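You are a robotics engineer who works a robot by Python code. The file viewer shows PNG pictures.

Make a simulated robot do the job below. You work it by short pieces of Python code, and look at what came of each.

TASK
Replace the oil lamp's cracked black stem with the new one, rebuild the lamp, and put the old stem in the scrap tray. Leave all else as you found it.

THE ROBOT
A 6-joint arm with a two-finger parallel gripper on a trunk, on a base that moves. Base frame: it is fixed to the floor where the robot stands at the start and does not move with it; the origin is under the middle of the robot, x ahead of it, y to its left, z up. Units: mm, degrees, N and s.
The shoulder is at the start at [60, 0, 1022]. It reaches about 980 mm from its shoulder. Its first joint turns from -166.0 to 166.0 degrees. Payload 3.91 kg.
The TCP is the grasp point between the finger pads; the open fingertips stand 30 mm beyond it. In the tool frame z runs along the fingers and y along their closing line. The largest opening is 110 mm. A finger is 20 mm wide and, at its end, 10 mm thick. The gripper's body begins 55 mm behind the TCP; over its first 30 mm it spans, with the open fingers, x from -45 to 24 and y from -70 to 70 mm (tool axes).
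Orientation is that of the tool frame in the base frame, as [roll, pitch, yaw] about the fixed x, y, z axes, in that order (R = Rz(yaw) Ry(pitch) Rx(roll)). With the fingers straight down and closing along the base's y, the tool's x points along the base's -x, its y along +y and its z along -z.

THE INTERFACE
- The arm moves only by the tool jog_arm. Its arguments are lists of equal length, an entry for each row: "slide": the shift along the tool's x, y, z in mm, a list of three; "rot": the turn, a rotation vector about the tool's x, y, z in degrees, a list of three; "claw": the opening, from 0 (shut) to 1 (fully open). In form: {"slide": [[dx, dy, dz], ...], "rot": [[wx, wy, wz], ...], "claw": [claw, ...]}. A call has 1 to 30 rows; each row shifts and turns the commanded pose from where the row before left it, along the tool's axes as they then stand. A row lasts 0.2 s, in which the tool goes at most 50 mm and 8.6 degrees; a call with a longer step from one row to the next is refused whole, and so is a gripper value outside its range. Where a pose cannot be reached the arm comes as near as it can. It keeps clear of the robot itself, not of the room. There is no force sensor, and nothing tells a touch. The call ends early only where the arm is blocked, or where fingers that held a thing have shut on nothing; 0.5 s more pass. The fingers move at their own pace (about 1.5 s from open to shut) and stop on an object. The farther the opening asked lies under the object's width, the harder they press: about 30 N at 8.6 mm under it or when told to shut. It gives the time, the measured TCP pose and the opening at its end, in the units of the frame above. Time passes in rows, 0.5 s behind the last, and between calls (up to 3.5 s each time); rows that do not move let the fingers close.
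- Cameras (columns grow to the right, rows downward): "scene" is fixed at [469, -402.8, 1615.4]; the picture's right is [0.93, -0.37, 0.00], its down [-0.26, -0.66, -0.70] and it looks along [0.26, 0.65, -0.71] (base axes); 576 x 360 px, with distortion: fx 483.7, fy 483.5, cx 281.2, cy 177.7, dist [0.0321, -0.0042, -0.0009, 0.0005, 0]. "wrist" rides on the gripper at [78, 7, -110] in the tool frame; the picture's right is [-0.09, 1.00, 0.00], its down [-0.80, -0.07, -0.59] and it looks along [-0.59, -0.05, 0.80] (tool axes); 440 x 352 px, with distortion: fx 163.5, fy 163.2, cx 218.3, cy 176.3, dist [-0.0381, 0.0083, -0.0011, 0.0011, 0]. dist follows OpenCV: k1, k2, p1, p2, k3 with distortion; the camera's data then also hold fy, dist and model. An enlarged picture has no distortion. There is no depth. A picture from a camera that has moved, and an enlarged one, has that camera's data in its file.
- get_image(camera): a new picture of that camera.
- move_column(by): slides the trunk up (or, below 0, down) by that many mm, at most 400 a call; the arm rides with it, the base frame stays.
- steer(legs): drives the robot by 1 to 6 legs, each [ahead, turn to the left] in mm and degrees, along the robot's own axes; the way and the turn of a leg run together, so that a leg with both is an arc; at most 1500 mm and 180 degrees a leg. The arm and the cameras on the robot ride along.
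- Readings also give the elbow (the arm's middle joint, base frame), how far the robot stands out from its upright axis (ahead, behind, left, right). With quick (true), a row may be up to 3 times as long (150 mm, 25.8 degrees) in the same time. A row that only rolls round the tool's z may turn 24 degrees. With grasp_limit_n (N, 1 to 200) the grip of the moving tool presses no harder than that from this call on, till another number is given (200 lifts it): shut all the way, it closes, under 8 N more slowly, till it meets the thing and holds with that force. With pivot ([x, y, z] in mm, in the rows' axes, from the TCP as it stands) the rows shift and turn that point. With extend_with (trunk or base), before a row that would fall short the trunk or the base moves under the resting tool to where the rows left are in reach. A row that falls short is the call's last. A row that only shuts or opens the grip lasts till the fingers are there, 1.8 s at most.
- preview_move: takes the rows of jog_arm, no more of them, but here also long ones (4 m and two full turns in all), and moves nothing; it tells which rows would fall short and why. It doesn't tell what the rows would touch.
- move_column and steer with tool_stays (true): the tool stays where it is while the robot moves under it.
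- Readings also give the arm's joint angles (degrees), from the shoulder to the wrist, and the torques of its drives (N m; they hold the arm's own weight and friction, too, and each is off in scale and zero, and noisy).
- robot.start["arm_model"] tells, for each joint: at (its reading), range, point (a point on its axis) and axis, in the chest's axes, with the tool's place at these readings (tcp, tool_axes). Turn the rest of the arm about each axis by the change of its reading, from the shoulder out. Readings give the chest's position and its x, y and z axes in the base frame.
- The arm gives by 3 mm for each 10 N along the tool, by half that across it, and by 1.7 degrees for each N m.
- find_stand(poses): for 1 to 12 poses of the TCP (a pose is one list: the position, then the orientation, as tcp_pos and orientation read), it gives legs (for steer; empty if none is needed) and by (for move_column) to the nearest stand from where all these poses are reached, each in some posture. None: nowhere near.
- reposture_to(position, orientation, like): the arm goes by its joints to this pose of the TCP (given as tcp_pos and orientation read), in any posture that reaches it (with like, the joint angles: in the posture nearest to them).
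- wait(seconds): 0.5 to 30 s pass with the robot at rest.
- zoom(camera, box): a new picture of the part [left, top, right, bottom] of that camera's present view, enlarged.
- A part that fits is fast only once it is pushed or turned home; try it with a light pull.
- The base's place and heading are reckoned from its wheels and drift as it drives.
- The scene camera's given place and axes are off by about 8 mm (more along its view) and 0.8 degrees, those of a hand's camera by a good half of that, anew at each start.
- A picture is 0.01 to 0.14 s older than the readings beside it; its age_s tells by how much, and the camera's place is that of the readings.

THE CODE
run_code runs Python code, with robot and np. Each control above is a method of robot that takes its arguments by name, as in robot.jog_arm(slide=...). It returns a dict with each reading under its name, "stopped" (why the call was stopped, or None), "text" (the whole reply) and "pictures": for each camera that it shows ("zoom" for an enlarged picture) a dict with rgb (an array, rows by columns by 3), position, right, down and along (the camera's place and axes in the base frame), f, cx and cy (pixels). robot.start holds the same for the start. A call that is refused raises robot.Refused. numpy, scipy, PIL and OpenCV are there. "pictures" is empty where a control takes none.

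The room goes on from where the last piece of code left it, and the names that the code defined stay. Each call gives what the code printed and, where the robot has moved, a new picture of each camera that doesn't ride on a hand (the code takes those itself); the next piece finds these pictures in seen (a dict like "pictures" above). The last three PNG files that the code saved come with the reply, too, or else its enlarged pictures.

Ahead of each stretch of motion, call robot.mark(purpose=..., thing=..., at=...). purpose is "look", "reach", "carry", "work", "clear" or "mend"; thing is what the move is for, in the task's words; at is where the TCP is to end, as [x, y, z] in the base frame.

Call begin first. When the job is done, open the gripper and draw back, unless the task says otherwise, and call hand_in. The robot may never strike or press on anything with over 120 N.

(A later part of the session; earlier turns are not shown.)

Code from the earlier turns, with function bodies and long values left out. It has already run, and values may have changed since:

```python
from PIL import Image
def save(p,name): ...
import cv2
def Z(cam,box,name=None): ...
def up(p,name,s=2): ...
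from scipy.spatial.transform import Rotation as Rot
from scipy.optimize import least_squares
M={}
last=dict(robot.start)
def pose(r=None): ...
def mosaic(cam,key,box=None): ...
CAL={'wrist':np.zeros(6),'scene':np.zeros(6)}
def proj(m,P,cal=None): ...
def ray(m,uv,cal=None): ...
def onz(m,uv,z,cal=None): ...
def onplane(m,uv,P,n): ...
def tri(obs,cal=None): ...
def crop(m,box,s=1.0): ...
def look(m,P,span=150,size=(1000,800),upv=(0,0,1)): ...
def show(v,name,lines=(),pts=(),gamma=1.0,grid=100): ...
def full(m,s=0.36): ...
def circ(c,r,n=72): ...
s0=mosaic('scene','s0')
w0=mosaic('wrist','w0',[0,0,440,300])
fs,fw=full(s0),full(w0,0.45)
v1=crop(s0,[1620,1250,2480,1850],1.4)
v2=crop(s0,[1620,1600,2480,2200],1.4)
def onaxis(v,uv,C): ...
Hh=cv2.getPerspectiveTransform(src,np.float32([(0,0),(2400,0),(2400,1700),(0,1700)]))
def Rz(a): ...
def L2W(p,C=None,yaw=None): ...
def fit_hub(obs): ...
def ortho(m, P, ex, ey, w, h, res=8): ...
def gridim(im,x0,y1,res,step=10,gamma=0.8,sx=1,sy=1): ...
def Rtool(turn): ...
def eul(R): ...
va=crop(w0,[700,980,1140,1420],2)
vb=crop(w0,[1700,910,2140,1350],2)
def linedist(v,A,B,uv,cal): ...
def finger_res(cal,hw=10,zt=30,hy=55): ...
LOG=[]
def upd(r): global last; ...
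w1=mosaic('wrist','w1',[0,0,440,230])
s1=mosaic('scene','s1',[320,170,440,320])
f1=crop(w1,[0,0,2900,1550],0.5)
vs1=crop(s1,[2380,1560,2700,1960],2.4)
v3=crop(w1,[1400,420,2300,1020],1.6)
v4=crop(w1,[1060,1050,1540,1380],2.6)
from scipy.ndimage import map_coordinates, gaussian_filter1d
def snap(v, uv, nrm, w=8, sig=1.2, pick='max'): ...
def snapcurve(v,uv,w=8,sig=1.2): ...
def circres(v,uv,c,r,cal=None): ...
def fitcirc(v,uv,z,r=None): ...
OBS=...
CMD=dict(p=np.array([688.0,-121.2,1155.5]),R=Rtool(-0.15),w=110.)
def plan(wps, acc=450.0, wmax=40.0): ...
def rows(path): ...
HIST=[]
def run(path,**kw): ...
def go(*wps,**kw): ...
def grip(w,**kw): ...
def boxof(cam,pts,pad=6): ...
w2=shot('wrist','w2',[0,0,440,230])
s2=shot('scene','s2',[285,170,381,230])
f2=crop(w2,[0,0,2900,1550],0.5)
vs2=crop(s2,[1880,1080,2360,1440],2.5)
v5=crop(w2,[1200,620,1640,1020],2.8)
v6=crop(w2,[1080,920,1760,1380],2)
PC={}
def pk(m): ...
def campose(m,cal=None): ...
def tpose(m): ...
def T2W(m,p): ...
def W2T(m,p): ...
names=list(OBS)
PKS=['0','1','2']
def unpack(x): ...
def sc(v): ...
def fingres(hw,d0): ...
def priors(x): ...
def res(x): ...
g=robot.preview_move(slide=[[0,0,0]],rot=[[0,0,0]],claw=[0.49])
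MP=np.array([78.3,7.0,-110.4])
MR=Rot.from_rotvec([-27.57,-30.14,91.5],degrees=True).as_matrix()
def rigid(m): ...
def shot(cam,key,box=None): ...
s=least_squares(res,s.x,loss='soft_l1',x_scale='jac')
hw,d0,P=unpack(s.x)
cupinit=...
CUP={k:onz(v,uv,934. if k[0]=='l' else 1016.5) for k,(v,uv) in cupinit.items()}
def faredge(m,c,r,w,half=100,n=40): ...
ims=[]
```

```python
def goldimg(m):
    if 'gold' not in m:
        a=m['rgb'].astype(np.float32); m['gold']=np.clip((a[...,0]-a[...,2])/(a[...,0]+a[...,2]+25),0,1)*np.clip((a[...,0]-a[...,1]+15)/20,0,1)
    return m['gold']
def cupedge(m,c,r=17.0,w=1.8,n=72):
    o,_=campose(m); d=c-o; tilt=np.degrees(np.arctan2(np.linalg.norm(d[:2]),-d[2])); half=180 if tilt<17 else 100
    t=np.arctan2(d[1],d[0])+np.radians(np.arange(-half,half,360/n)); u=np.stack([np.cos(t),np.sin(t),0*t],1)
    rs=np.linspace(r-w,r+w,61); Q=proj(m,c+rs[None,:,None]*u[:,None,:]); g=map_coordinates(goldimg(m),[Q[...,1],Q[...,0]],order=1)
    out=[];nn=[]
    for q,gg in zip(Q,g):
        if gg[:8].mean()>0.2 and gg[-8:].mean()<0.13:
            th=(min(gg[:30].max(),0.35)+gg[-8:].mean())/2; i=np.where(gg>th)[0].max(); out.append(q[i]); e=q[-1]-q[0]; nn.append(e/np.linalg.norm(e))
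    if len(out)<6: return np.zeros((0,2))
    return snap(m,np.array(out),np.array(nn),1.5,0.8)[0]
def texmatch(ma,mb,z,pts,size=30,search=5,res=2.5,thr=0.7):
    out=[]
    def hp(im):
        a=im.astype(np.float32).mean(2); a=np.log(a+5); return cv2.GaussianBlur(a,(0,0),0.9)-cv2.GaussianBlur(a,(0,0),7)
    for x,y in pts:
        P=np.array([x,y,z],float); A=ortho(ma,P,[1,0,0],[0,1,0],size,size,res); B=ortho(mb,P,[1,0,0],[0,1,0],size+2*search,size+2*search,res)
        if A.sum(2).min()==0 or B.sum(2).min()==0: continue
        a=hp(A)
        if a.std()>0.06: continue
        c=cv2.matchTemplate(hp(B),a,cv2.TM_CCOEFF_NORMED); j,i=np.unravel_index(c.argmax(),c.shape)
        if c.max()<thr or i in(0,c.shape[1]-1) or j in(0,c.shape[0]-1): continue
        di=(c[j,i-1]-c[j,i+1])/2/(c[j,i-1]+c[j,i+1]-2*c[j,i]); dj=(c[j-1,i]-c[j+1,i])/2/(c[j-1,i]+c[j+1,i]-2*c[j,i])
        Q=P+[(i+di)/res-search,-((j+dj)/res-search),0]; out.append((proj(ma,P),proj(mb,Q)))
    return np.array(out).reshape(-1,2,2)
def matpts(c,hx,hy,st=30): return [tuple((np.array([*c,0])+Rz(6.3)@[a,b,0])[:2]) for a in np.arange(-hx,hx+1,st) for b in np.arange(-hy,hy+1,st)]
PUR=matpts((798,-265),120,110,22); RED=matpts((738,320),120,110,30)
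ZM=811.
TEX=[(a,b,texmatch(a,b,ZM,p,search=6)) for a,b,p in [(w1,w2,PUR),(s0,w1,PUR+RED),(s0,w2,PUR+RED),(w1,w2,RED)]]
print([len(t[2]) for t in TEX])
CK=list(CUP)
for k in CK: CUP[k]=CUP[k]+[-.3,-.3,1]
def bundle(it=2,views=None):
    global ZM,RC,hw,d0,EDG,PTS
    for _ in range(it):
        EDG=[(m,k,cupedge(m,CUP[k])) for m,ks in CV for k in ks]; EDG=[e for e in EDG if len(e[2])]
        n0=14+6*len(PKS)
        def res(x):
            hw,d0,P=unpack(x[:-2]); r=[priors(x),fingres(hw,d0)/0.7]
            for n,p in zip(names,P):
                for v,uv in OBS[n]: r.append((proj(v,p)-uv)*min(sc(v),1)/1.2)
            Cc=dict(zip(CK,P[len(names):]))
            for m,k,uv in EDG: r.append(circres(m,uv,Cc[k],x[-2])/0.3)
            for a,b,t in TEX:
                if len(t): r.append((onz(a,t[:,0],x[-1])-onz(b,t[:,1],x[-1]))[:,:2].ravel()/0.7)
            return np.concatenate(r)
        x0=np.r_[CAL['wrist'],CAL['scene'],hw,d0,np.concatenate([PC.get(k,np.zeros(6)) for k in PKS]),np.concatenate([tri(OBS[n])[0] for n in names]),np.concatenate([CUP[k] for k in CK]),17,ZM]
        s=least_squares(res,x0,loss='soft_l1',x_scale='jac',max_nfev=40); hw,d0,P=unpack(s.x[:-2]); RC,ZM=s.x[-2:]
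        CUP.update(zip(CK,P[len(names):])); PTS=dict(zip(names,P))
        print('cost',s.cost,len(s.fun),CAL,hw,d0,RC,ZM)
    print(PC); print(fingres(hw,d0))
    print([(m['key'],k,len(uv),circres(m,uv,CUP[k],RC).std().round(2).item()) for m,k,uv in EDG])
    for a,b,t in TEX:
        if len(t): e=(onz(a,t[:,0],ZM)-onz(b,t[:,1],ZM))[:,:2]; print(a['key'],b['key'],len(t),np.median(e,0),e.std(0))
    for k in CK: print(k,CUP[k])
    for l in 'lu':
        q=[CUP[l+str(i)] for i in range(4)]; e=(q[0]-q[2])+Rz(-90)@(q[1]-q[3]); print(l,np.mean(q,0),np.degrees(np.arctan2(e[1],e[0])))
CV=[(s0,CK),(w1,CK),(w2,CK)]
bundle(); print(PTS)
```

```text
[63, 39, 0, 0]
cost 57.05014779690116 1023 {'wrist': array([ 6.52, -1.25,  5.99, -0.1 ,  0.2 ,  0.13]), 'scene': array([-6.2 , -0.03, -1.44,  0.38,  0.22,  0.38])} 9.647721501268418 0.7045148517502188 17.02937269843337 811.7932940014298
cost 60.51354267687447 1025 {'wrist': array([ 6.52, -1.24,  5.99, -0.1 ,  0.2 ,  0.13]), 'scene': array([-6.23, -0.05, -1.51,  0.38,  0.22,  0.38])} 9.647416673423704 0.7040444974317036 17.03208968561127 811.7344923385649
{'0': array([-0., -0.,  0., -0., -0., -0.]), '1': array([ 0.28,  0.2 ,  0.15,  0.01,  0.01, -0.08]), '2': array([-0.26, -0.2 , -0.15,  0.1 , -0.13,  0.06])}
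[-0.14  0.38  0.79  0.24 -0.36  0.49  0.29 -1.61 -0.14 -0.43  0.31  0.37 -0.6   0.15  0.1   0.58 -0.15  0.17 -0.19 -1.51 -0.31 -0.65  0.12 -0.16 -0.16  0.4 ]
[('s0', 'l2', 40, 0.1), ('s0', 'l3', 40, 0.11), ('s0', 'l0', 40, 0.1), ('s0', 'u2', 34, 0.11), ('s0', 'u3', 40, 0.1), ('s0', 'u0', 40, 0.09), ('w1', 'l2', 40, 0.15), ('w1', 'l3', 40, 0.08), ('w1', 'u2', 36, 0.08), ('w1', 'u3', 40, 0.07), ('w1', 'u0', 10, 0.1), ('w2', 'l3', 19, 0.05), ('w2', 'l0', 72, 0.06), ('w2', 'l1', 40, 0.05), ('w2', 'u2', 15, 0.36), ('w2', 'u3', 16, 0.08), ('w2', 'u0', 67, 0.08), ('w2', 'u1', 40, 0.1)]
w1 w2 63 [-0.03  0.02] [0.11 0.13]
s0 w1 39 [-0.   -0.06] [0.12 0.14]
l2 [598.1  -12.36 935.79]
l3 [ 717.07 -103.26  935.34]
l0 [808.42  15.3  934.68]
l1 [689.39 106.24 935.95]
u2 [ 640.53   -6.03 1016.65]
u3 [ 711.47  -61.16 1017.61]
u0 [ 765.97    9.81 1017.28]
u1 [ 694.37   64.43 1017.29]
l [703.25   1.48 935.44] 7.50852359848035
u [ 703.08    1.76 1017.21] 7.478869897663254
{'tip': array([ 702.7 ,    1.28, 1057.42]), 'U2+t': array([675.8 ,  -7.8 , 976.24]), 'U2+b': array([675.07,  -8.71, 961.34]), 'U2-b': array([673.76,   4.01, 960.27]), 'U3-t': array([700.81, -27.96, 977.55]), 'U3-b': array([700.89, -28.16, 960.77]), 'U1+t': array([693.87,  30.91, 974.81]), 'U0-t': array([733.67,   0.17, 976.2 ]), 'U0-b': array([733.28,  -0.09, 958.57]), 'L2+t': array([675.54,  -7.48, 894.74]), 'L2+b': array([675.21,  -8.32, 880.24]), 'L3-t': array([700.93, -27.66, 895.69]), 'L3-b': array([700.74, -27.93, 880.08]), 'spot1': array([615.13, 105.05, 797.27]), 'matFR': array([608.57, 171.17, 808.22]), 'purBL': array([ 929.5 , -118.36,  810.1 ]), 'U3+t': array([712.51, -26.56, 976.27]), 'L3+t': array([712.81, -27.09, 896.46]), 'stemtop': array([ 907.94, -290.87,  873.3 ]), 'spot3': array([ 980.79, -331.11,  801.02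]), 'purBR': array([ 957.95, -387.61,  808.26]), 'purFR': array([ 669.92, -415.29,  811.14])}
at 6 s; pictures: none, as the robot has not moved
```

```python
C0=np.array([703.1,1.6,0]); YAW=7.5
def ax(z,C=None): C=C0 if C is None else C; return np.array([C[0],C[1],z])
L=[circ(ax(1012),12.3),circ(ax(1012),9.5),circ(ax(1032),13.5),circ(ax(977),12.3)]
a=show(look(s0,ax(1020),70,(600,700)),None,L,gamma=.8); b=show(look(w1,ax(1020),70,(600,700)),None,L,gamma=.8); Image.fromarray(np.hstack([a,b])).save('a.png')
RG=Rtool(-127.4)
def register(m,ks,tex=(),verbose=True):
    k_=pk(m); PC.setdefault(k_,np.zeros(6))
    for w in (3.,1.8):
        E=[(k,cupedge(m,CUP[k],w=w)) for k in ks]; E=[e for e in E if len(e[1])]
        TT=[]
        for ref,z,pts in tex:
            t=texmatch(ref,m,z,pts)
            if len(t): TT.append((onz(ref,t[:,0],z),t[:,1],z))
        def f(x):
            PC[k_]=x; return np.concatenate([x/[.6,.6,.6,.1,.1,.1]]+[circres(m,uv,CUP[k],RC)/0.3 for k,uv in E]+[(onz(m,uv,z)-P)[:,:2].ravel()/0.4 for P,uv,z in TT])
        s=least_squares(f,PC[k_],loss='soft_l1'); PC[k_]=s.x
    T,R=tpose(m)
    if verbose: print('reg',[(k,len(uv),np.abs(circres(m,uv,CUP[k],RC)).mean().round(2).item()) for k,uv in E],[(len(P),np.median(np.abs(onz(m,uv,z)-P)[:,:2]).round(2).item()) for P,uv,z in TT],'PC',s.x,'\n  TCP',T,'TCP-cmd',T-m['cmd']['p'],'rot-cmd',Rot.from_matrix(R@m['cmd']['R'].T).as_rotvec(degrees=True))
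    return T,R
robot.mark(purpose='reach',thing="oil lamp's finial",at=[703,1.5,1050])
go(dict(p=[702.8,2.3,1090],R=RG,w=46,v=100,b=10),dict(p=[702.8,2.3,1050.5],w=42,v=80))
w3=shot('wrist','w3',[110,20,320,215]); register(w3,CK)
show(crop(w3,[800,200,2100,1400],0.9),'b.png',[circ(c,RC) for c in CUP.values()],gamma=.8)
```

```text
t 7.9 rows 5 cmd [ 702.8    2.3 1050.5] err [-0.5 -1.  -1.5] [-0.08  0.06 -0.1 ] open 41.7 stopped None 
   q [-0.5, -2.6, 0.0, 125.6, -0.1, 57.0, 127.8] tau [0.28, -8.88, 0.06, -7.93, -0.06, -0.08, 0.07]
tcp by camera - cmd [-1.88  0.11 -1.25]
reg [('l3', 23, 0.11), ('l0', 72, 0.08), ('l1', 40, 0.06), ('u2', 13, 0.37), ('u3', 12, 0.07), ('u0', 40, 0.04), ('u1', 34, 0.21)] [] PC [ 0.7   0.98 -0.13 -0.14 -0.03  0.03] 
  TCP [ 702.31    2.83 1048.99] TCP-cmd [-0.49  0.53 -1.51] rot-cmd [-0.26  0.01 -0.07]
at 8 s; pictures: scene, a.png, b.png
```

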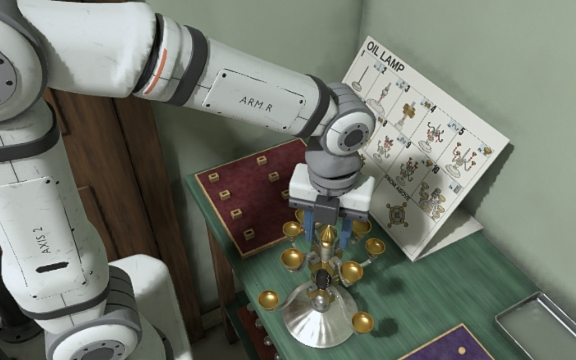

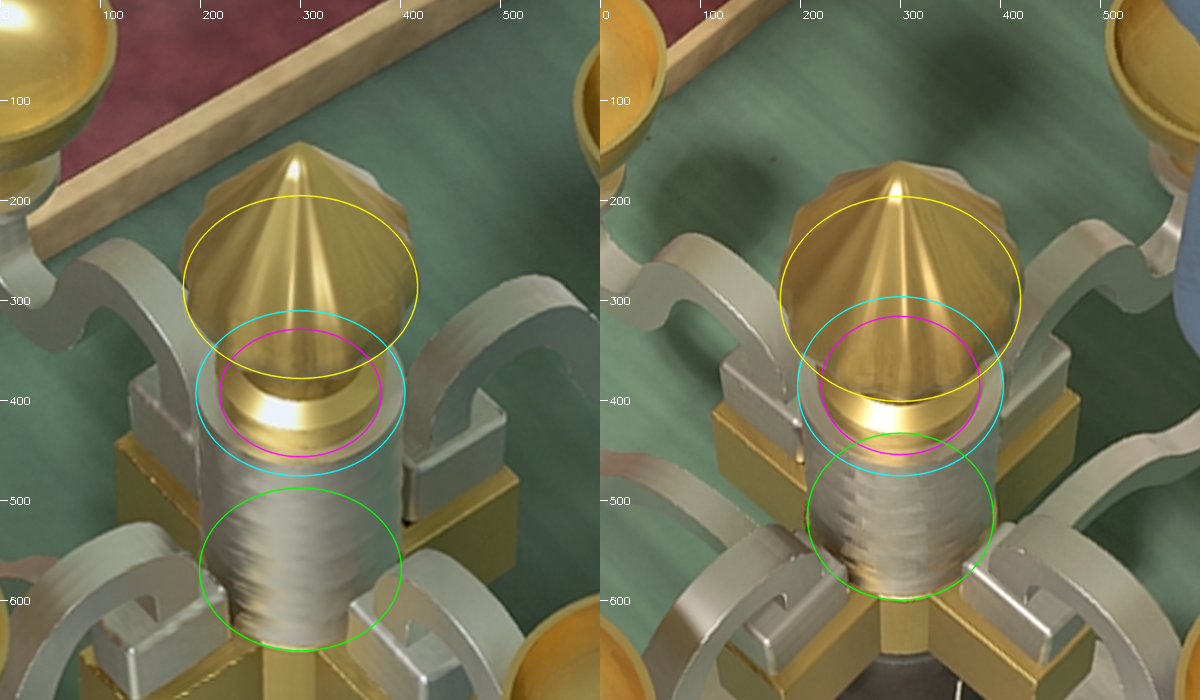

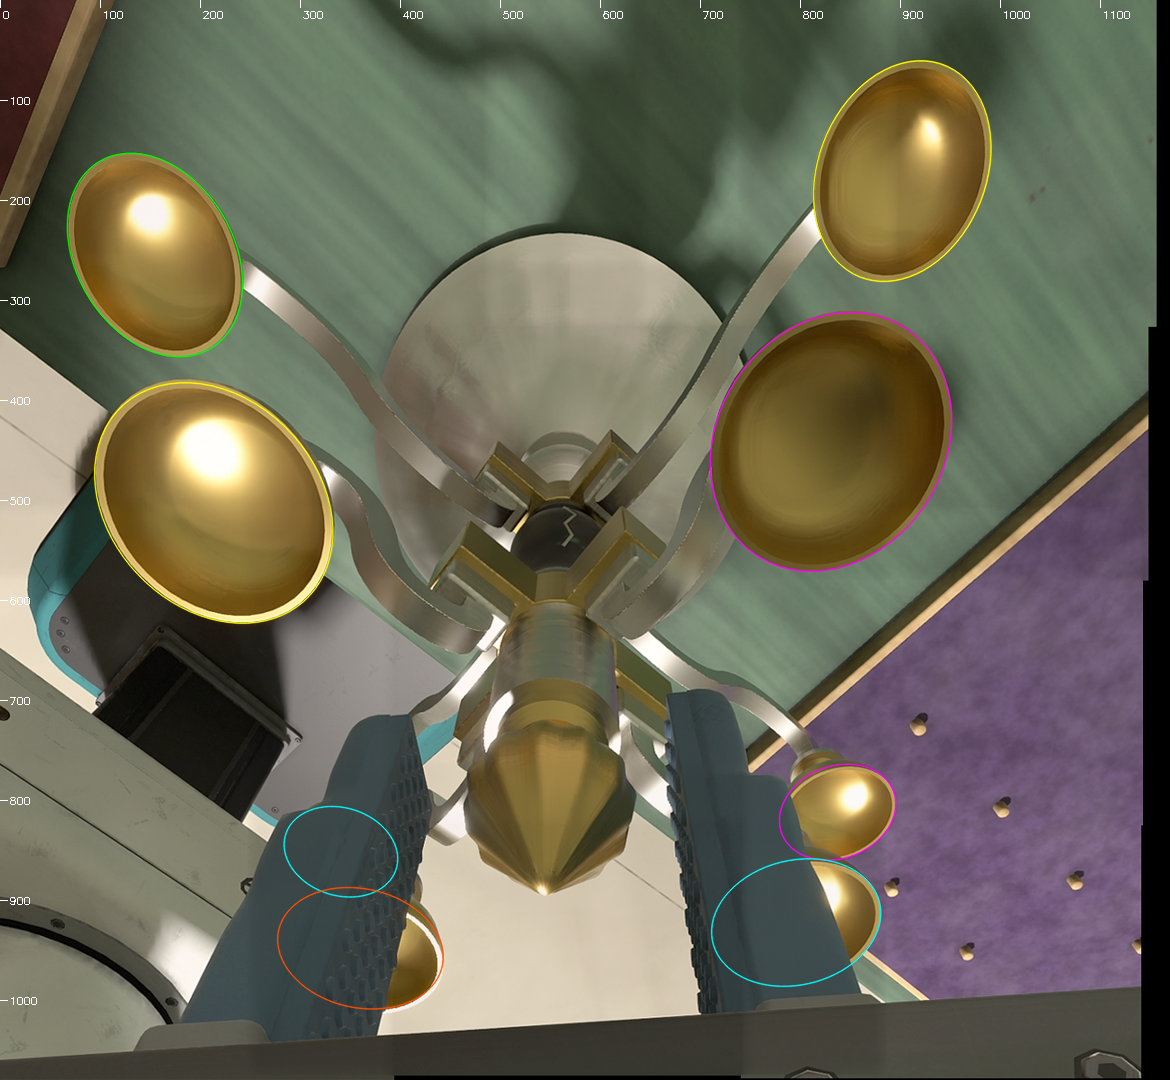

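```python
p=CMD['p']+[0.7,-1.2,0]
run([(p,RG,36),(p,RG,0)],grasp_limit_n=25)
w4=shot('wrist','w4',[110,20,320,215]); register(w4,CK)
s4=shot('scene','s4',[255,200,390,350])
def cupshift(m,ks):
    out={}
    for k in ks:
        uv=cupedge(m,CUP[k],w=2.5)
        if len(uv)>10: out[k]=(fitcirc(m,uv,CUP[k][2],RC)[0]-CUP[k])[:2]
    return out
print(cupshift(s4,CK))
show(crop(w4,[1100,700,1750,1350],1.4),'a.png',gamma=.8); show(look(s4,ax(1020),120),'b.png',gamma=.8)
```

```text
t 8.9 rows 2 cmd [ 703.5    1.1 1050.5] err [-0.8  1.  -0.4] [-0.08  0.06 -0.1 ] open 26.6 stopped None 
   q [-0.4, -2.4, 0.0, 125.4, -0.1, 57.1, 127.7] tau [0.18, -8.48, 0.02, -7.57, -0.03, -0.17, 0.01]
tcp by camera - cmd [-1.95  0.1  -1.11]
reg [('l2', 16, 0.87), ('l3', 22, 0.14), ('l0', 72, 0.09), ('l1', 40, 0.13), ('u3', 22, 0.06), ('u0', 40, 0.08), ('u1', 30, 0.19)] [] PC [ 1.67  0.91  0.06 -0.18  0.03 -0.08] 
  TCP [ 703.8     2.56 1049.8 ] TCP-cmd [ 0.3   1.46 -0.7 ] rot-cmd [-0.28  0.12 -0.14]
{'l2': array([ 0.06, -0.14]), 'l3': array([0.02, 0.15]), 'l0': array([0.08, 0.21]), 'u2': array([0.06, 0.01]), 'u3': array([-0.02, -0.  ]), 'u0': array([ 0.02, -0.15])}
at 9 s; pictures: scene, a.png, b.png
```

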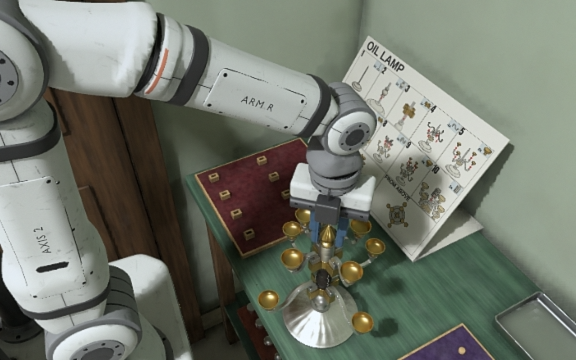

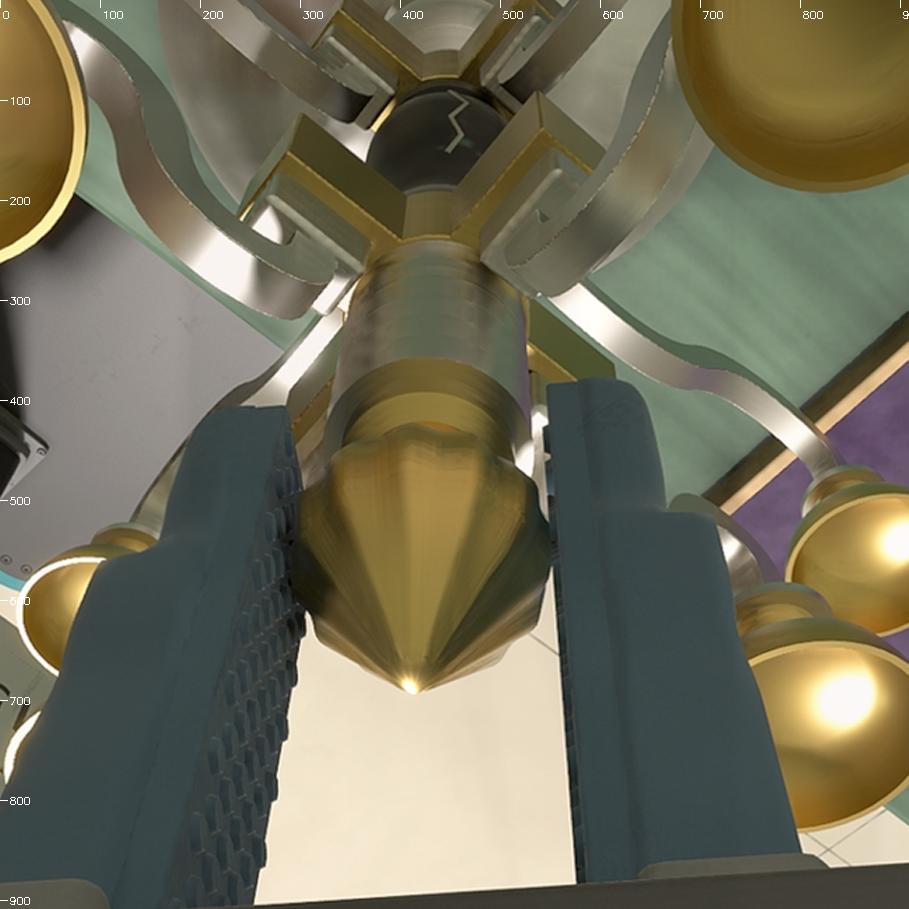

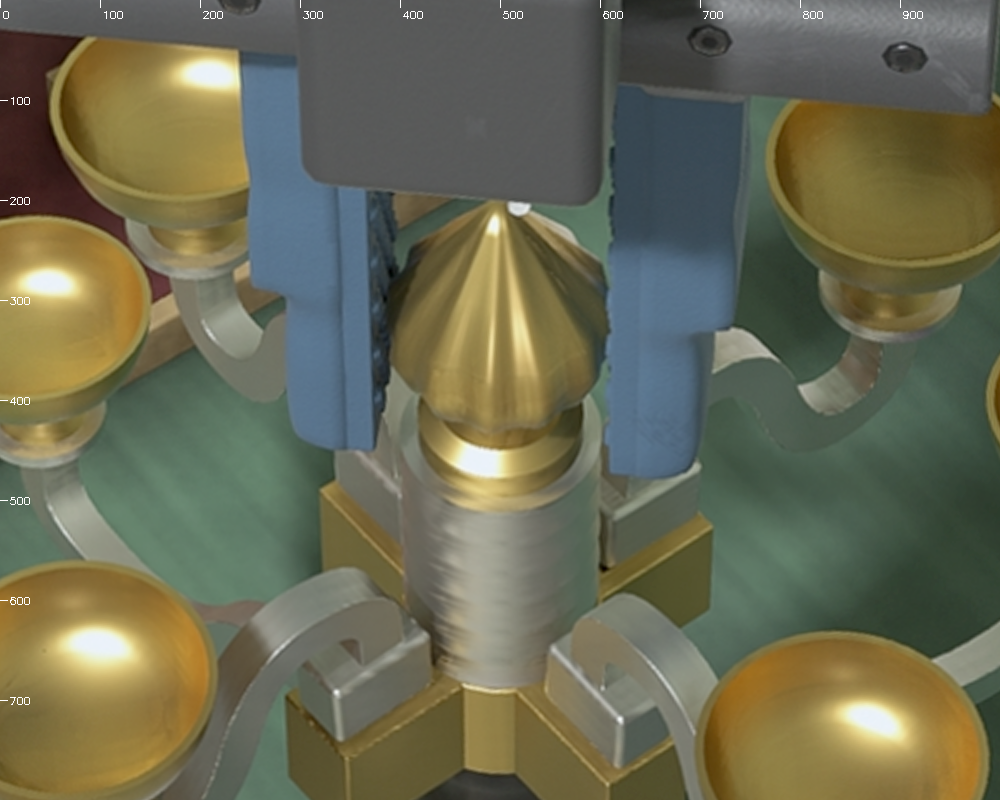

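```python
FIN_GRIP=dict(T=tpose(w4),cmd=dict(CMD))
robot.mark(purpose='work',thing="oil lamp's finial",at=[703.5,1,1058])
go(dict(p=CMD['p']+[0,0,8],v=20))
s5=shot('scene','s5',[255,200,390,350]); print(cupshift(s5,CK)); show(look(s5,ax(1020),120),'b.png',gamma=.8)
w5=shot('wrist','w5',[110,20,320,215]); register(w5,['l0','l1','l3','u0','u1','u3'])
```

```text
t 9.9 rows 3 cmd [ 703.5    1.1 1058.5] err [-1.7  0.5 -7.6] [-0.1  0.2 -0.1] open 26.7 stopped None 
   q [-0.4, -2.6, 0.0, 125.2, -0.1, 57.6, 127.6] tau [-0.05, -16.83, 0.12, -15.75, -0.1, -0.46, 0.04]
{'l2': array([ 0.09, -0.1 ]), 'l3': array([0.03, 0.22]), 'l0': array([0.08, 0.24]), 'u2': array([0.08, 0.02]), 'u3': array([-0.01,  0.03]), 'u0': array([ 0.05, -0.02])}
tcp by camera - cmd [-1.07  0.75 -8.68]
reg [('l0', 72, 0.07), ('l1', 40, 0.06), ('l3', 22, 0.04), ('u0', 40, 0.05), ('u1', 32, 0.18), ('u3', 22, 0.11)] [] PC [ 1.62  0.73  0.5  -0.12  0.02 -0.04] 
  TCP [ 703.74    2.45 1050.86] TCP-cmd [ 0.24  1.35 -7.64] rot-cmd [-0.23  0.24 -0.07]
at 10 s; pictures: scene, b.png
```

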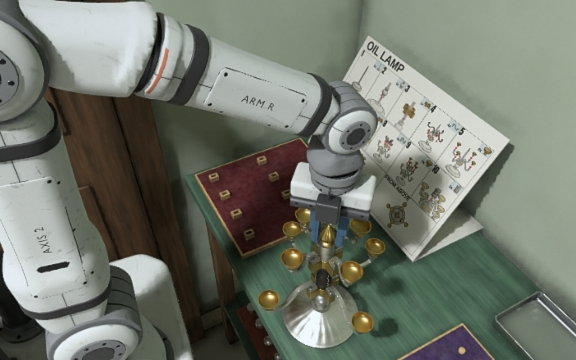

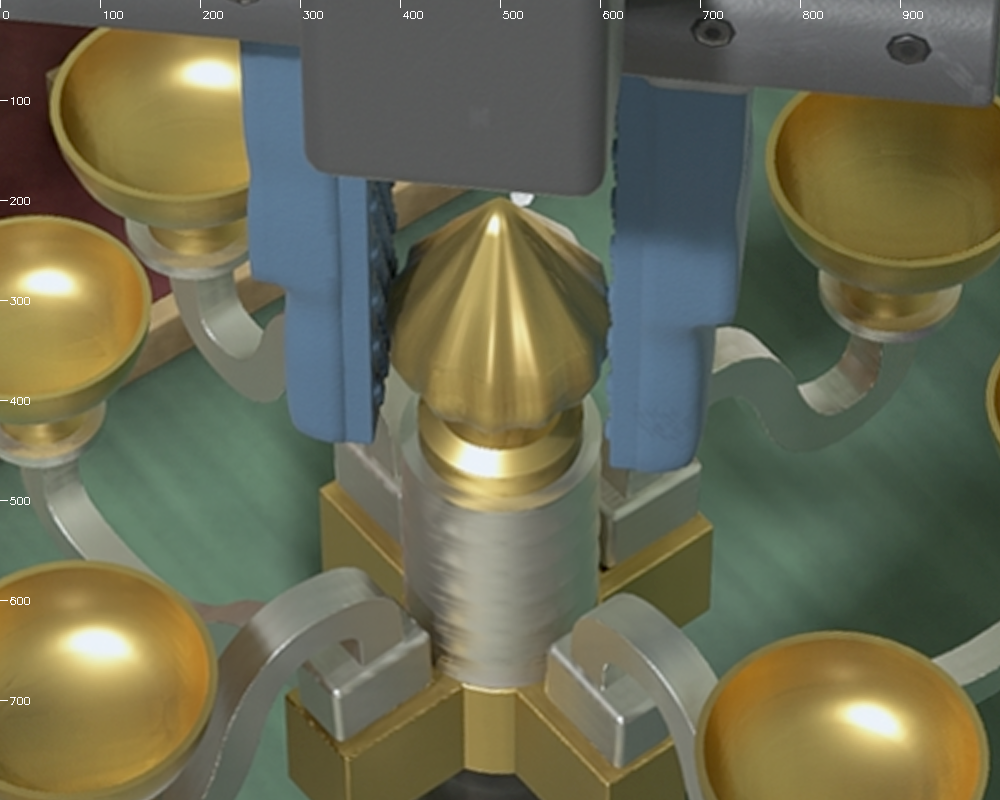

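```python
def sheetcrop(box,s):
    x0,y0,x1,y1=box; A=np.array([[s,0,-s*x0],[0,s,-s*y0],[0,0,1.]]); return cv2.warpPerspective(s0['rgb'],A@Hh,(int((x1-x0)*s),int((y1-y0)*s)),flags=cv2.INTER_LANCZOS4)
Image.fromarray(sheetcrop([40,1170,500,1670],2.2)).save('a.png')
Image.fromarray(np.hstack([sheetcrop(b,7) for b in ([240,290,290,380],[240,805,290,895],[1622,285,1672,375],[2085,285,2135,375])])).save('b.png')
Image.fromarray(np.hstack([sheetcrop(b,4.5) for b in ([660,830,790,990],[2050,930,2170,1090])])).save('c.png')
```

```text
at 10 s; pictures: a.png, b.png, c.png
```

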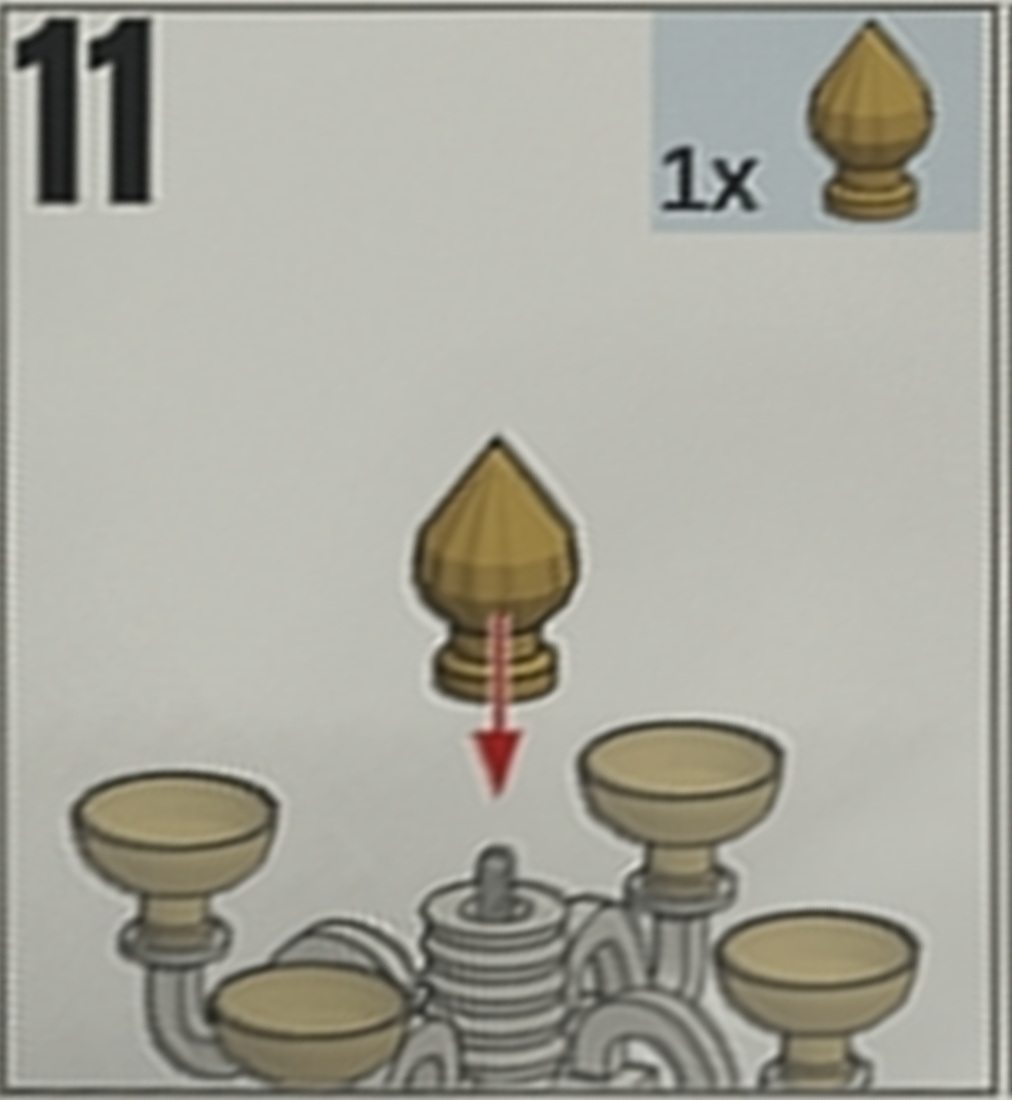

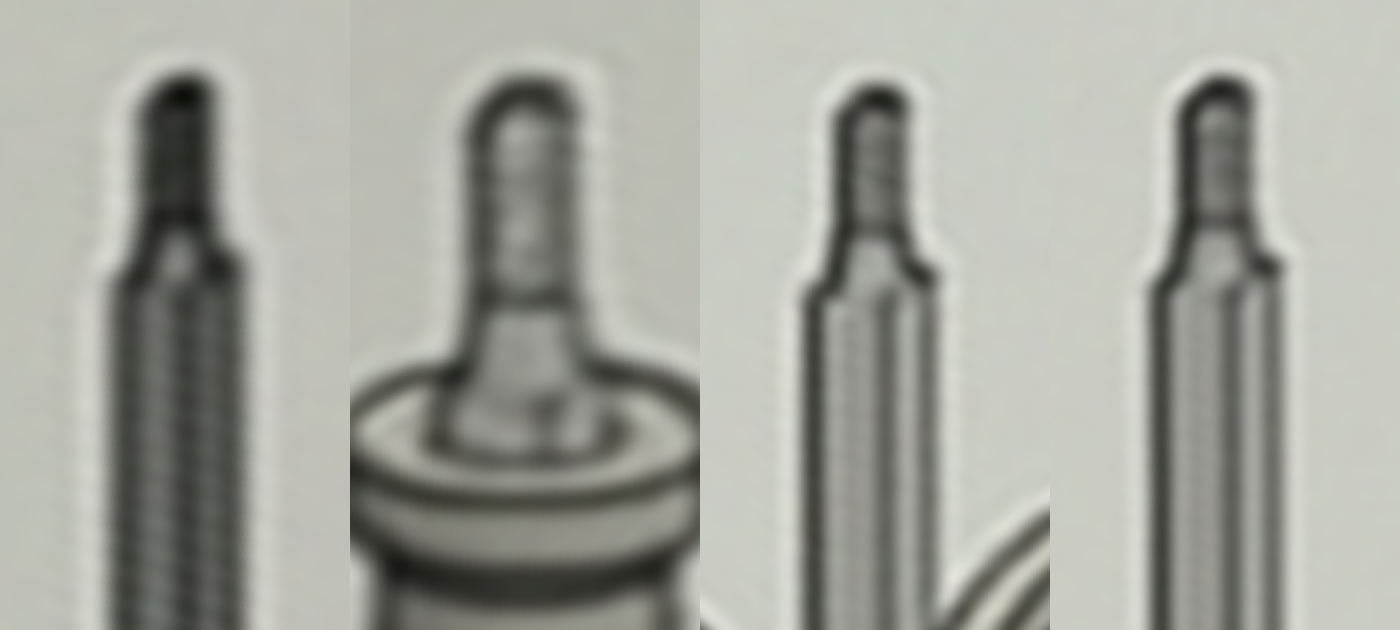

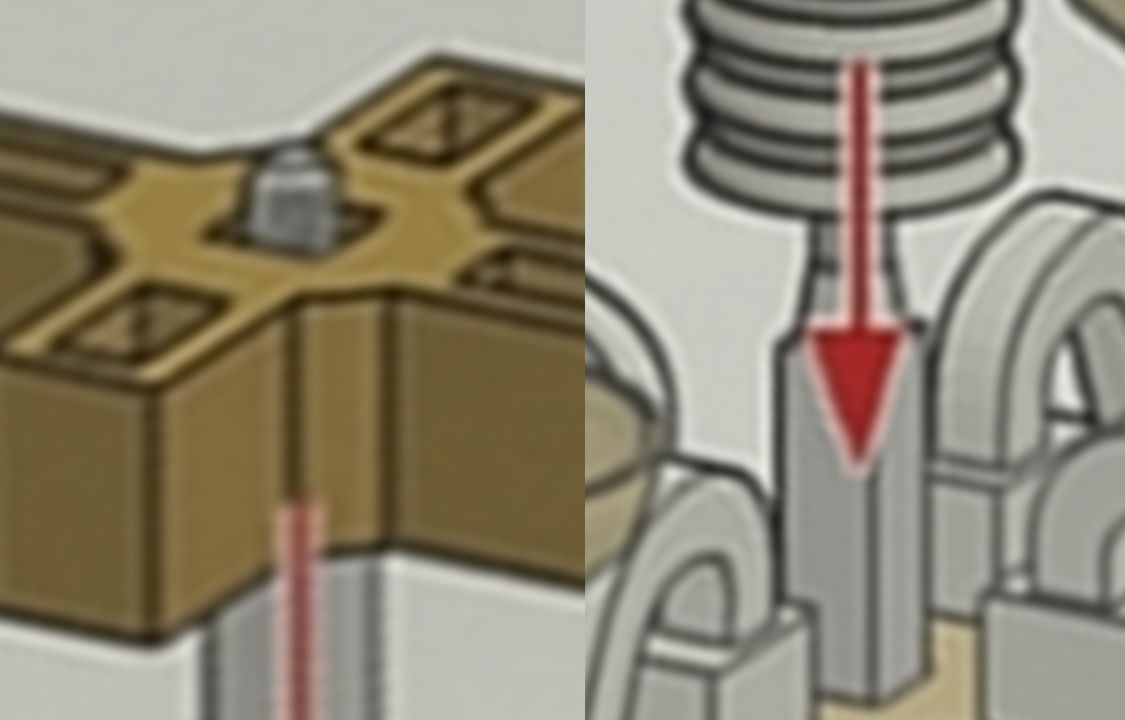

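```python
def screw(turn0,turn1,z1,centre,off,step=8.4,z0=None):
    # centre: commanded xy of the part's axis; off: the axis in tool xy
    n=int(np.ceil(abs(turn1-turn0)/step)); z0=CMD['p'][2] if z0 is None else z0; out=[]
    for i in range(1,n+1):
        R=Rtool(turn0+(turn1-turn0)*i/n); out.append((np.array([centre[0],centre[1],z0+(z1-z0)*i/n])-R@[off[0],off[1],0],R,CMD['w']))
    return out
OFFF=np.array([-1.0,0]); CEN=(CMD['p']+RG@[*OFFF,0])[:2]; print(CEN)
robot.mark(purpose='work',thing="oil lamp's finial",at=[703,1,1052])
run([(np.r_[CMD['p'][:2],1052],RG,0)]+screw(-127.4,-102.4,1052,CEN,OFFF,z0=1052))
s6=shot('scene','s6',[255,200,390,350]); print(cupshift(s6,CK)); show(look(s6,ax(1020),120),'b.png',gamma=.8)
w6=shot('wrist','w6',[110,20,320,215]); register(w6,CK); show(crop(w6,[1100,700,1750,1350],1.4),'a.png',gamma=.8)
```

```text
[702.89   0.31]
t 11.1 rows 4 cmd [ 703.11    1.28 1052.  ] err [-1.61  0.42 -0.6 ] [-0.17  0.14 -0.5 ] open 26.6 stopped None 
   q [-0.4, -2.6, 0.0, 125.1, -0.1, 57.5, 103.1] tau [-0.04, -10.22, 0.16, -10.2, -0.07, -1.08, -0.02]
{'l2': array([ 0.12, -0.05]), 'l3': array([0.09, 0.23]), 'l0': array([0.17, 0.24]), 'u2': array([0.13, 0.05]), 'u3': array([0.04, 0.05]), 'u0': array([ 0.01, -0.04])}
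tcp by camera - cmd [-1.22  1.23 -0.83]
reg [('l2', 30, 0.87), ('l3', 6, 0.38), ('l0', 40, 0.18), ('l1', 62, 0.28), ('u2', 28, 0.56), ('u3', 12, 0.31), ('u0', 27, 0.06), ('u1', 57, 0.29)] [] PC [ 1.7   0.54  0.51 -0.   -0.01 -0.95] 
  TCP [ 703.4     2.64 1051.79] TCP-cmd [ 0.29  1.36 -0.21] rot-cmd [-0.17  0.11 -1.43]
at 11 s; pictures: scene, b.png, a.png
```

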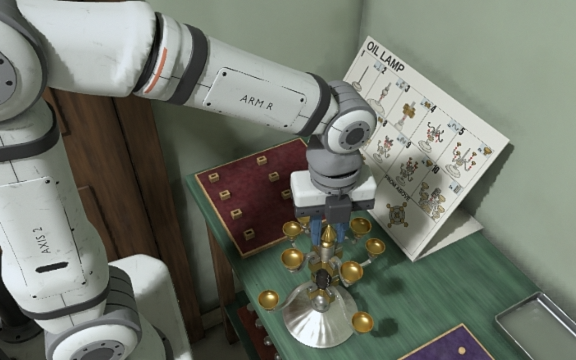

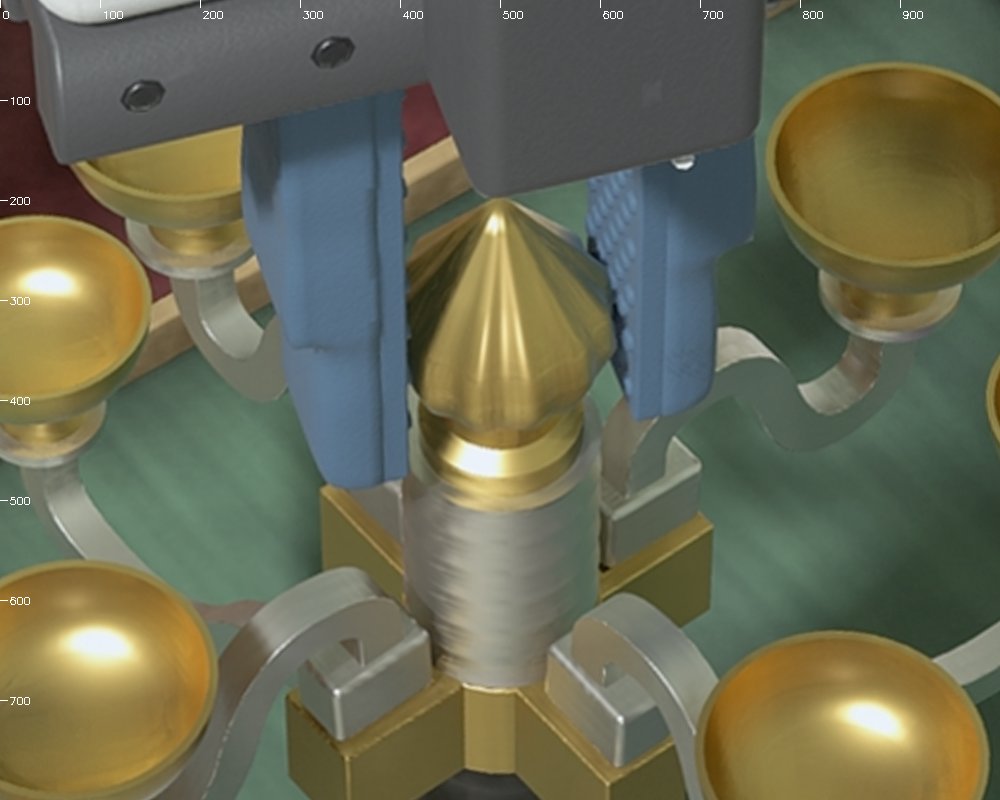

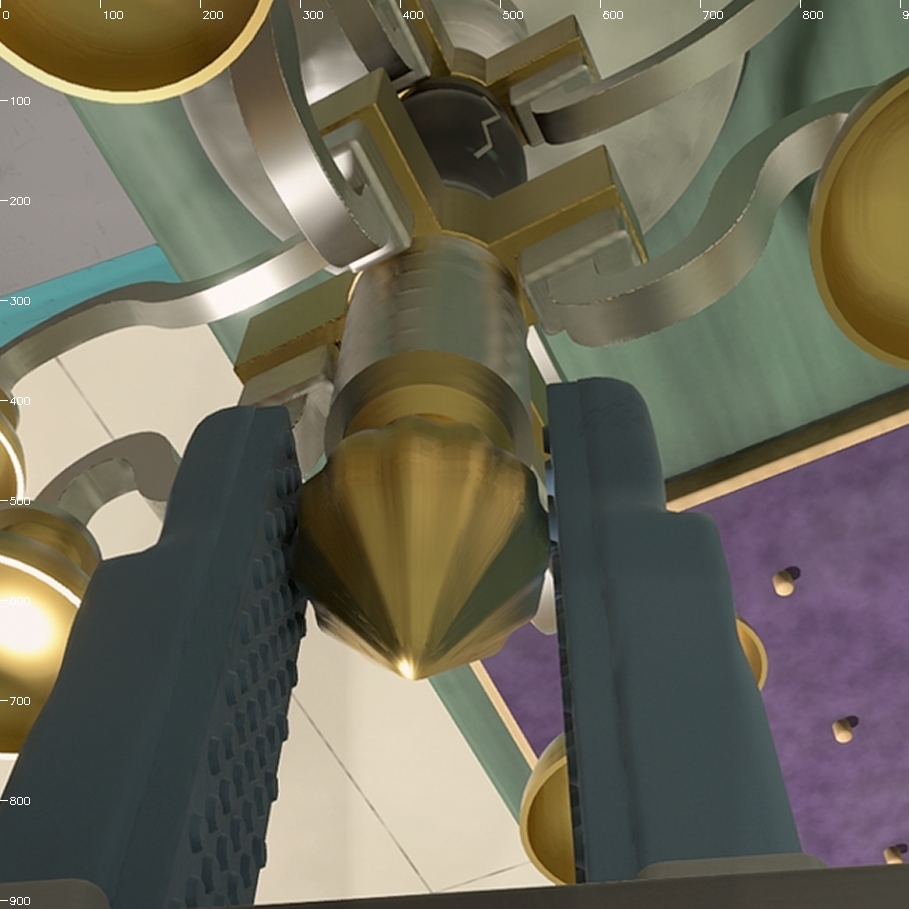

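```python
def polar(m,z,r0,r1,C=None,res=14):
    t=np.radians(np.arange(0,360,0.25)); rs=np.arange(r0,r1,1/res); Q=ax(z,C)+rs[:,None,None]*np.stack([np.cos(t),np.sin(t),0*t],1)[None]
    uv=proj(m,Q).astype(np.float32); im=cv2.remap(m['rgb'],uv[...,0],uv[...,1],cv2.INTER_CUBIC); im=np.ascontiguousarray((255*(im/255.)**.7).astype(np.uint8))
    for a in range(0,360,30): cv2.line(im,(a*4,0),(a*4,10),(255,255,255)); cv2.putText(im,str(a),(a*4+2,12),0,.35,(255,255,255))
    return im
Image.fromarray(np.vstack([polar(m,1030,6,17) for m in (s0,s5,s6,w3,w5,w6)])).save('a.png')
Image.fromarray(np.hstack([show(look(m,ax(1030),36,(480,640)),None,gamma=.8) for m in (s0,s5,s6)])).save('b.png')
```

```text
at 11 s; pictures: a.png, b.png
```

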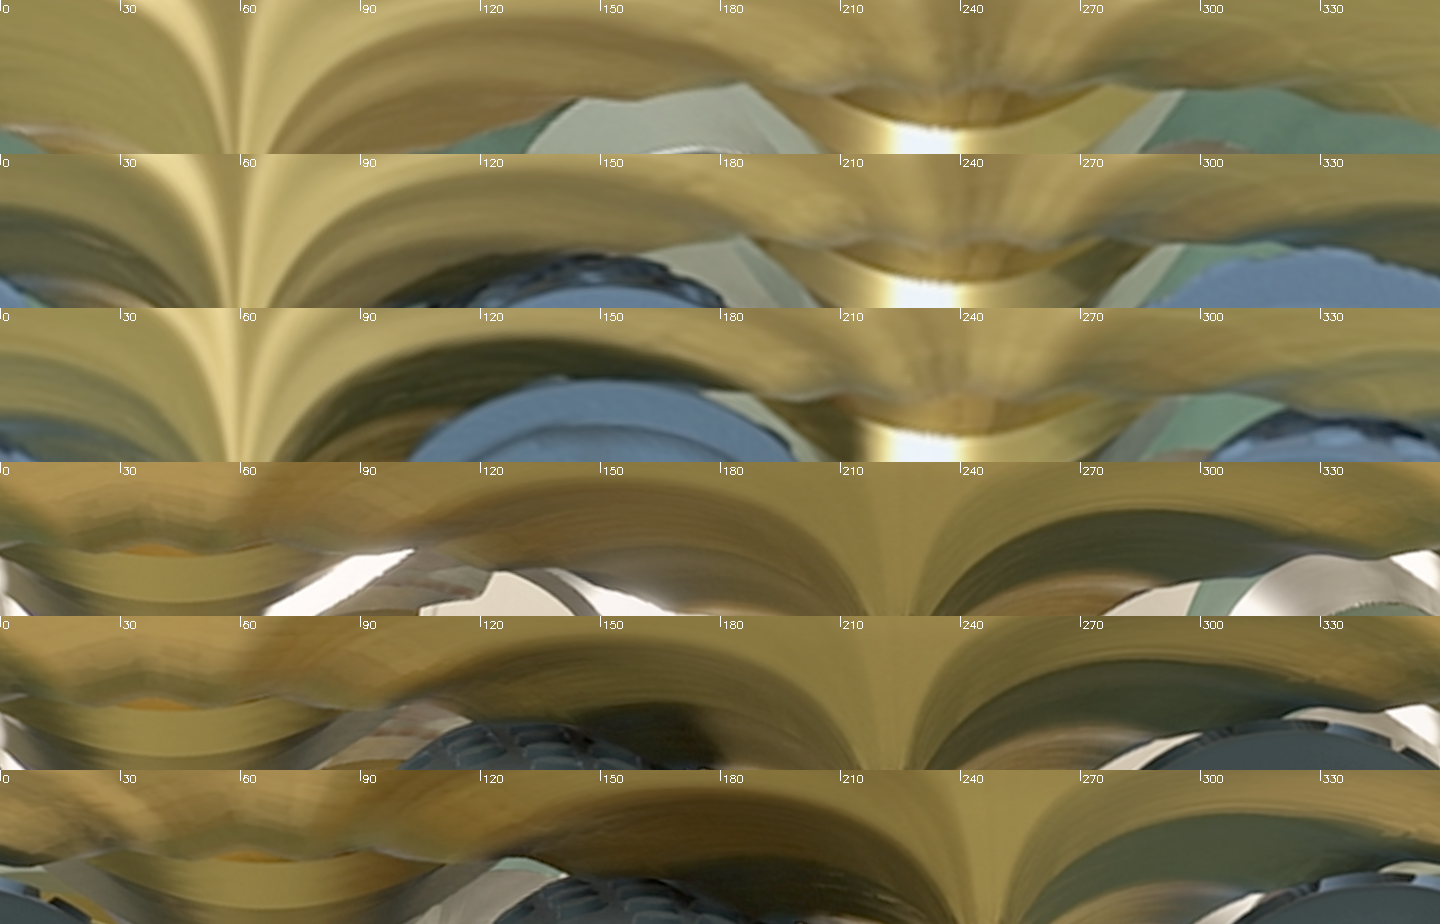

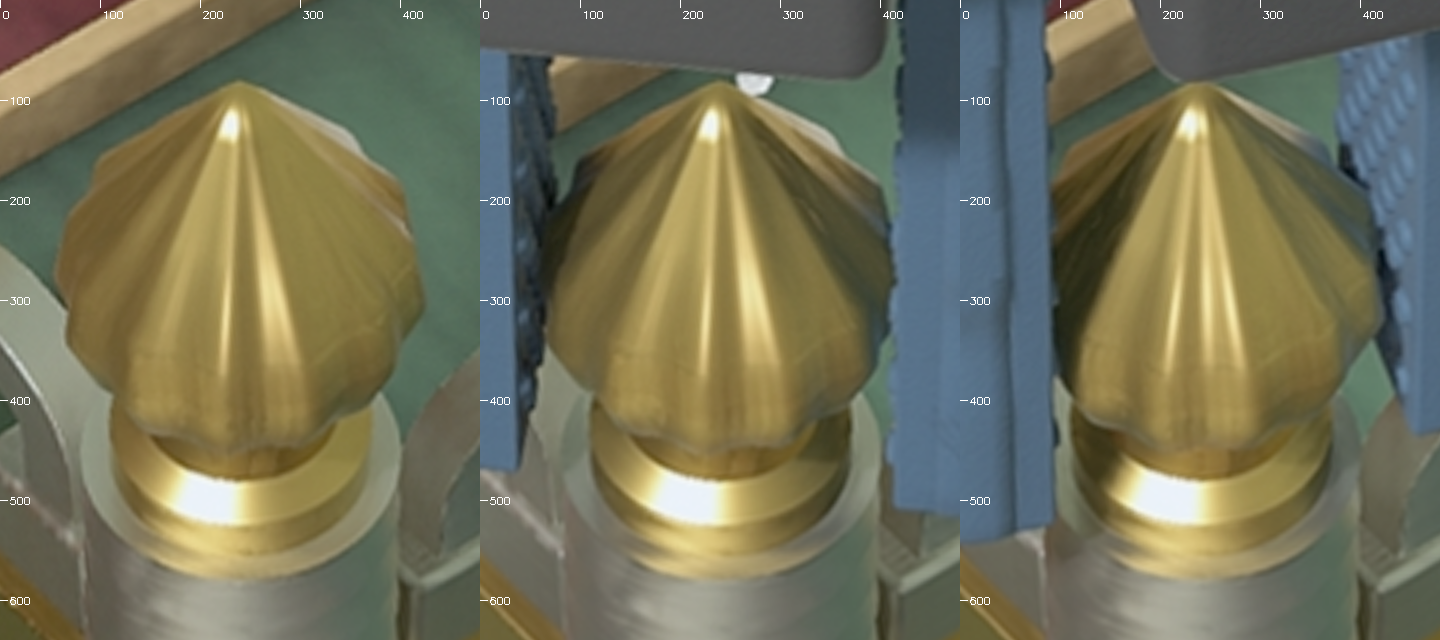

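```python
def turn_of(R): return np.degrees(np.arctan2(-R[0,1],R[1,1]))
def report(r,n):
    T,R=pose(); e=Rot.from_matrix(R@CMD['R'].T).as_rotvec(degrees=True); HIST.append(dict(cmd=dict(CMD),r=LOG[-1]))
    print('t',r['clock'],'rows',n,'cmd',CMD['p'],round(turn_of(CMD['R']),1),'err',T-CMD['p'],e,'open',r['opening'],'stopped',r['stopped'],'\n   q',r['joint angles'],'tau',r['joint torques'])
    if r['stopped']: print(r['text']); raise RuntimeError('stopped')
def roll(deg,off=(0,0),step=20,pre=(),post=(),**kw):
    # deg > 0: anticlockwise from above, about the part's axis; pre/post: (world shift, opening) rows
    n=int(np.ceil(abs(deg)/step)); a=dict(slide=[],rot=[],claw=[]); R=CMD['R']; o=np.array([*off,0.]); c=CMD['p']+R@o; w=CMD['w']
    for d,w in pre: a['slide'].append((R.T@d).tolist());a['rot'].append([0,0,0]);a['claw'].append(w/110); c=c+d
    for i in range(n): a['slide'].append([0,0,0]);a['rot'].append([0,0,-deg/n]);a['claw'].append(w/110)
    R=R@Rz(-deg)
    for d,w in post: a['slide'].append((R.T@d).tolist());a['rot'].append([0,0,0]);a['claw'].append(w/110); c=c+d
    r=upd(robot.jog_arm(**a,pivot=o.tolist(),**kw)); CMD.update(p=c-R@o,R=R,w=w); report(r,len(a['claw'])); return r
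robot.mark(purpose='work',thing="oil lamp's finial",at=[703,1,1052])
roll(155,OFFF)
w7=shot('wrist','w7',[110,20,320,215]); PC['7']=np.array([1.6,.7,.3,0,0,-.9]); register(w7,CK); show(crop(w7,[1100,700,1750,1350],1.4),'a.png',gamma=.8)
```

```text
t 13.1 rows 8 cmd [ 702.29   -0.49 1052.  ] 52.6 err [-0.49  0.69 -1.1 ] [ 0.08 -0.06 -0.  ] open 26.6 stopped None 
   q [0.1, -2.8, 0.0, 125.3, 0.2, 57.4, -53.0] tau [1.91, -9.5, 0.1, -10.74, -0.72, -1.24, 0.02]
tcp by camera - cmd [ 0.24  1.16 -0.39]
reg [('l2', 69, 0.14), ('l3', 37, 0.05), ('l0', 15, 0.05), ('u2', 26, 0.1), ('u3', 40, 0.06)] [] PC [ 0.6   0.58  0.54 -0.08  0.1  -0.82] 
  TCP [ 702.77    1.02 1051.79] TCP-cmd [ 0.48  1.5  -0.21] rot-cmd [ 0.05  0.01 -0.84]
at 13 s; pictures: scene, a.png
```

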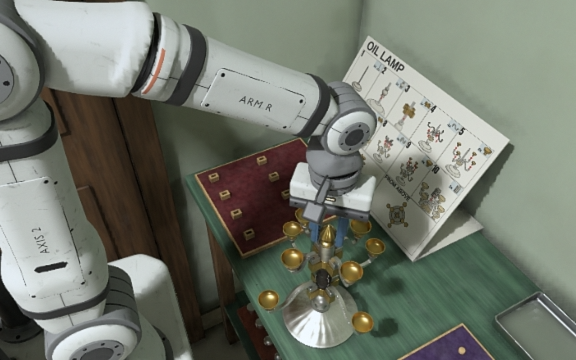

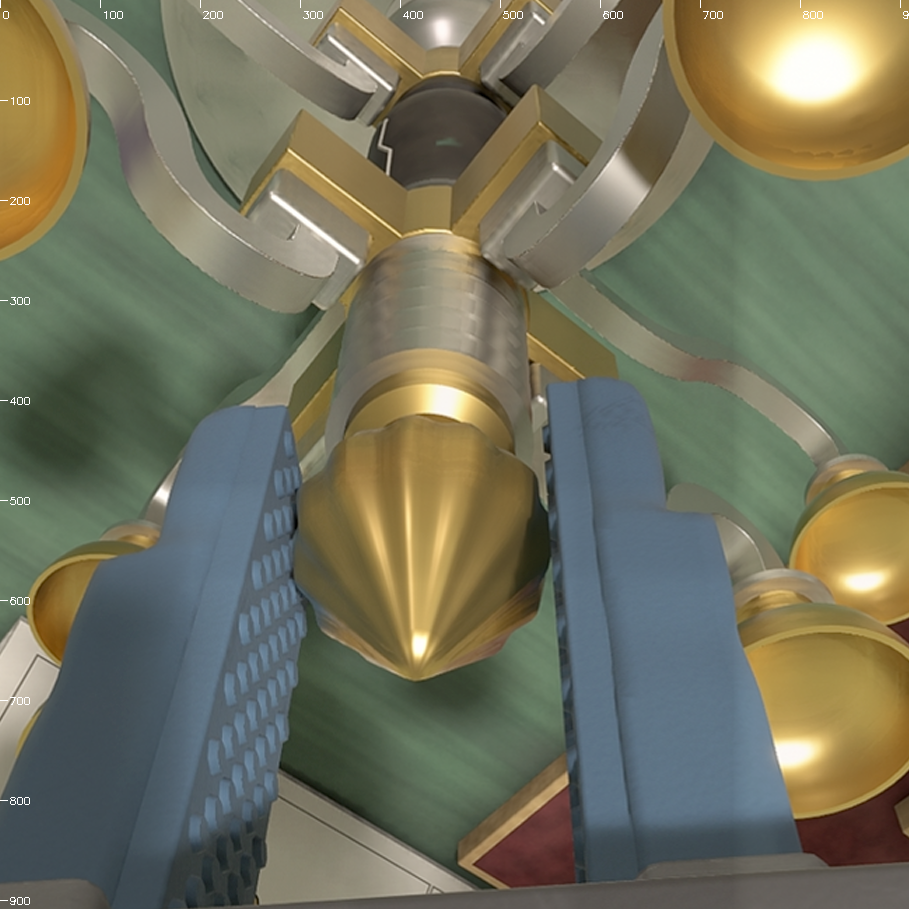

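```python
s7=shot('scene','s7',[280,212,376,272])
Image.fromarray(np.hstack([show(look(m,ax(1030),36,(480,640)),None,gamma=.8,grid=50) for m in (s0,s6,s7)])).save('b.png')
```

```text
at 13 s; pictures: b.png
```

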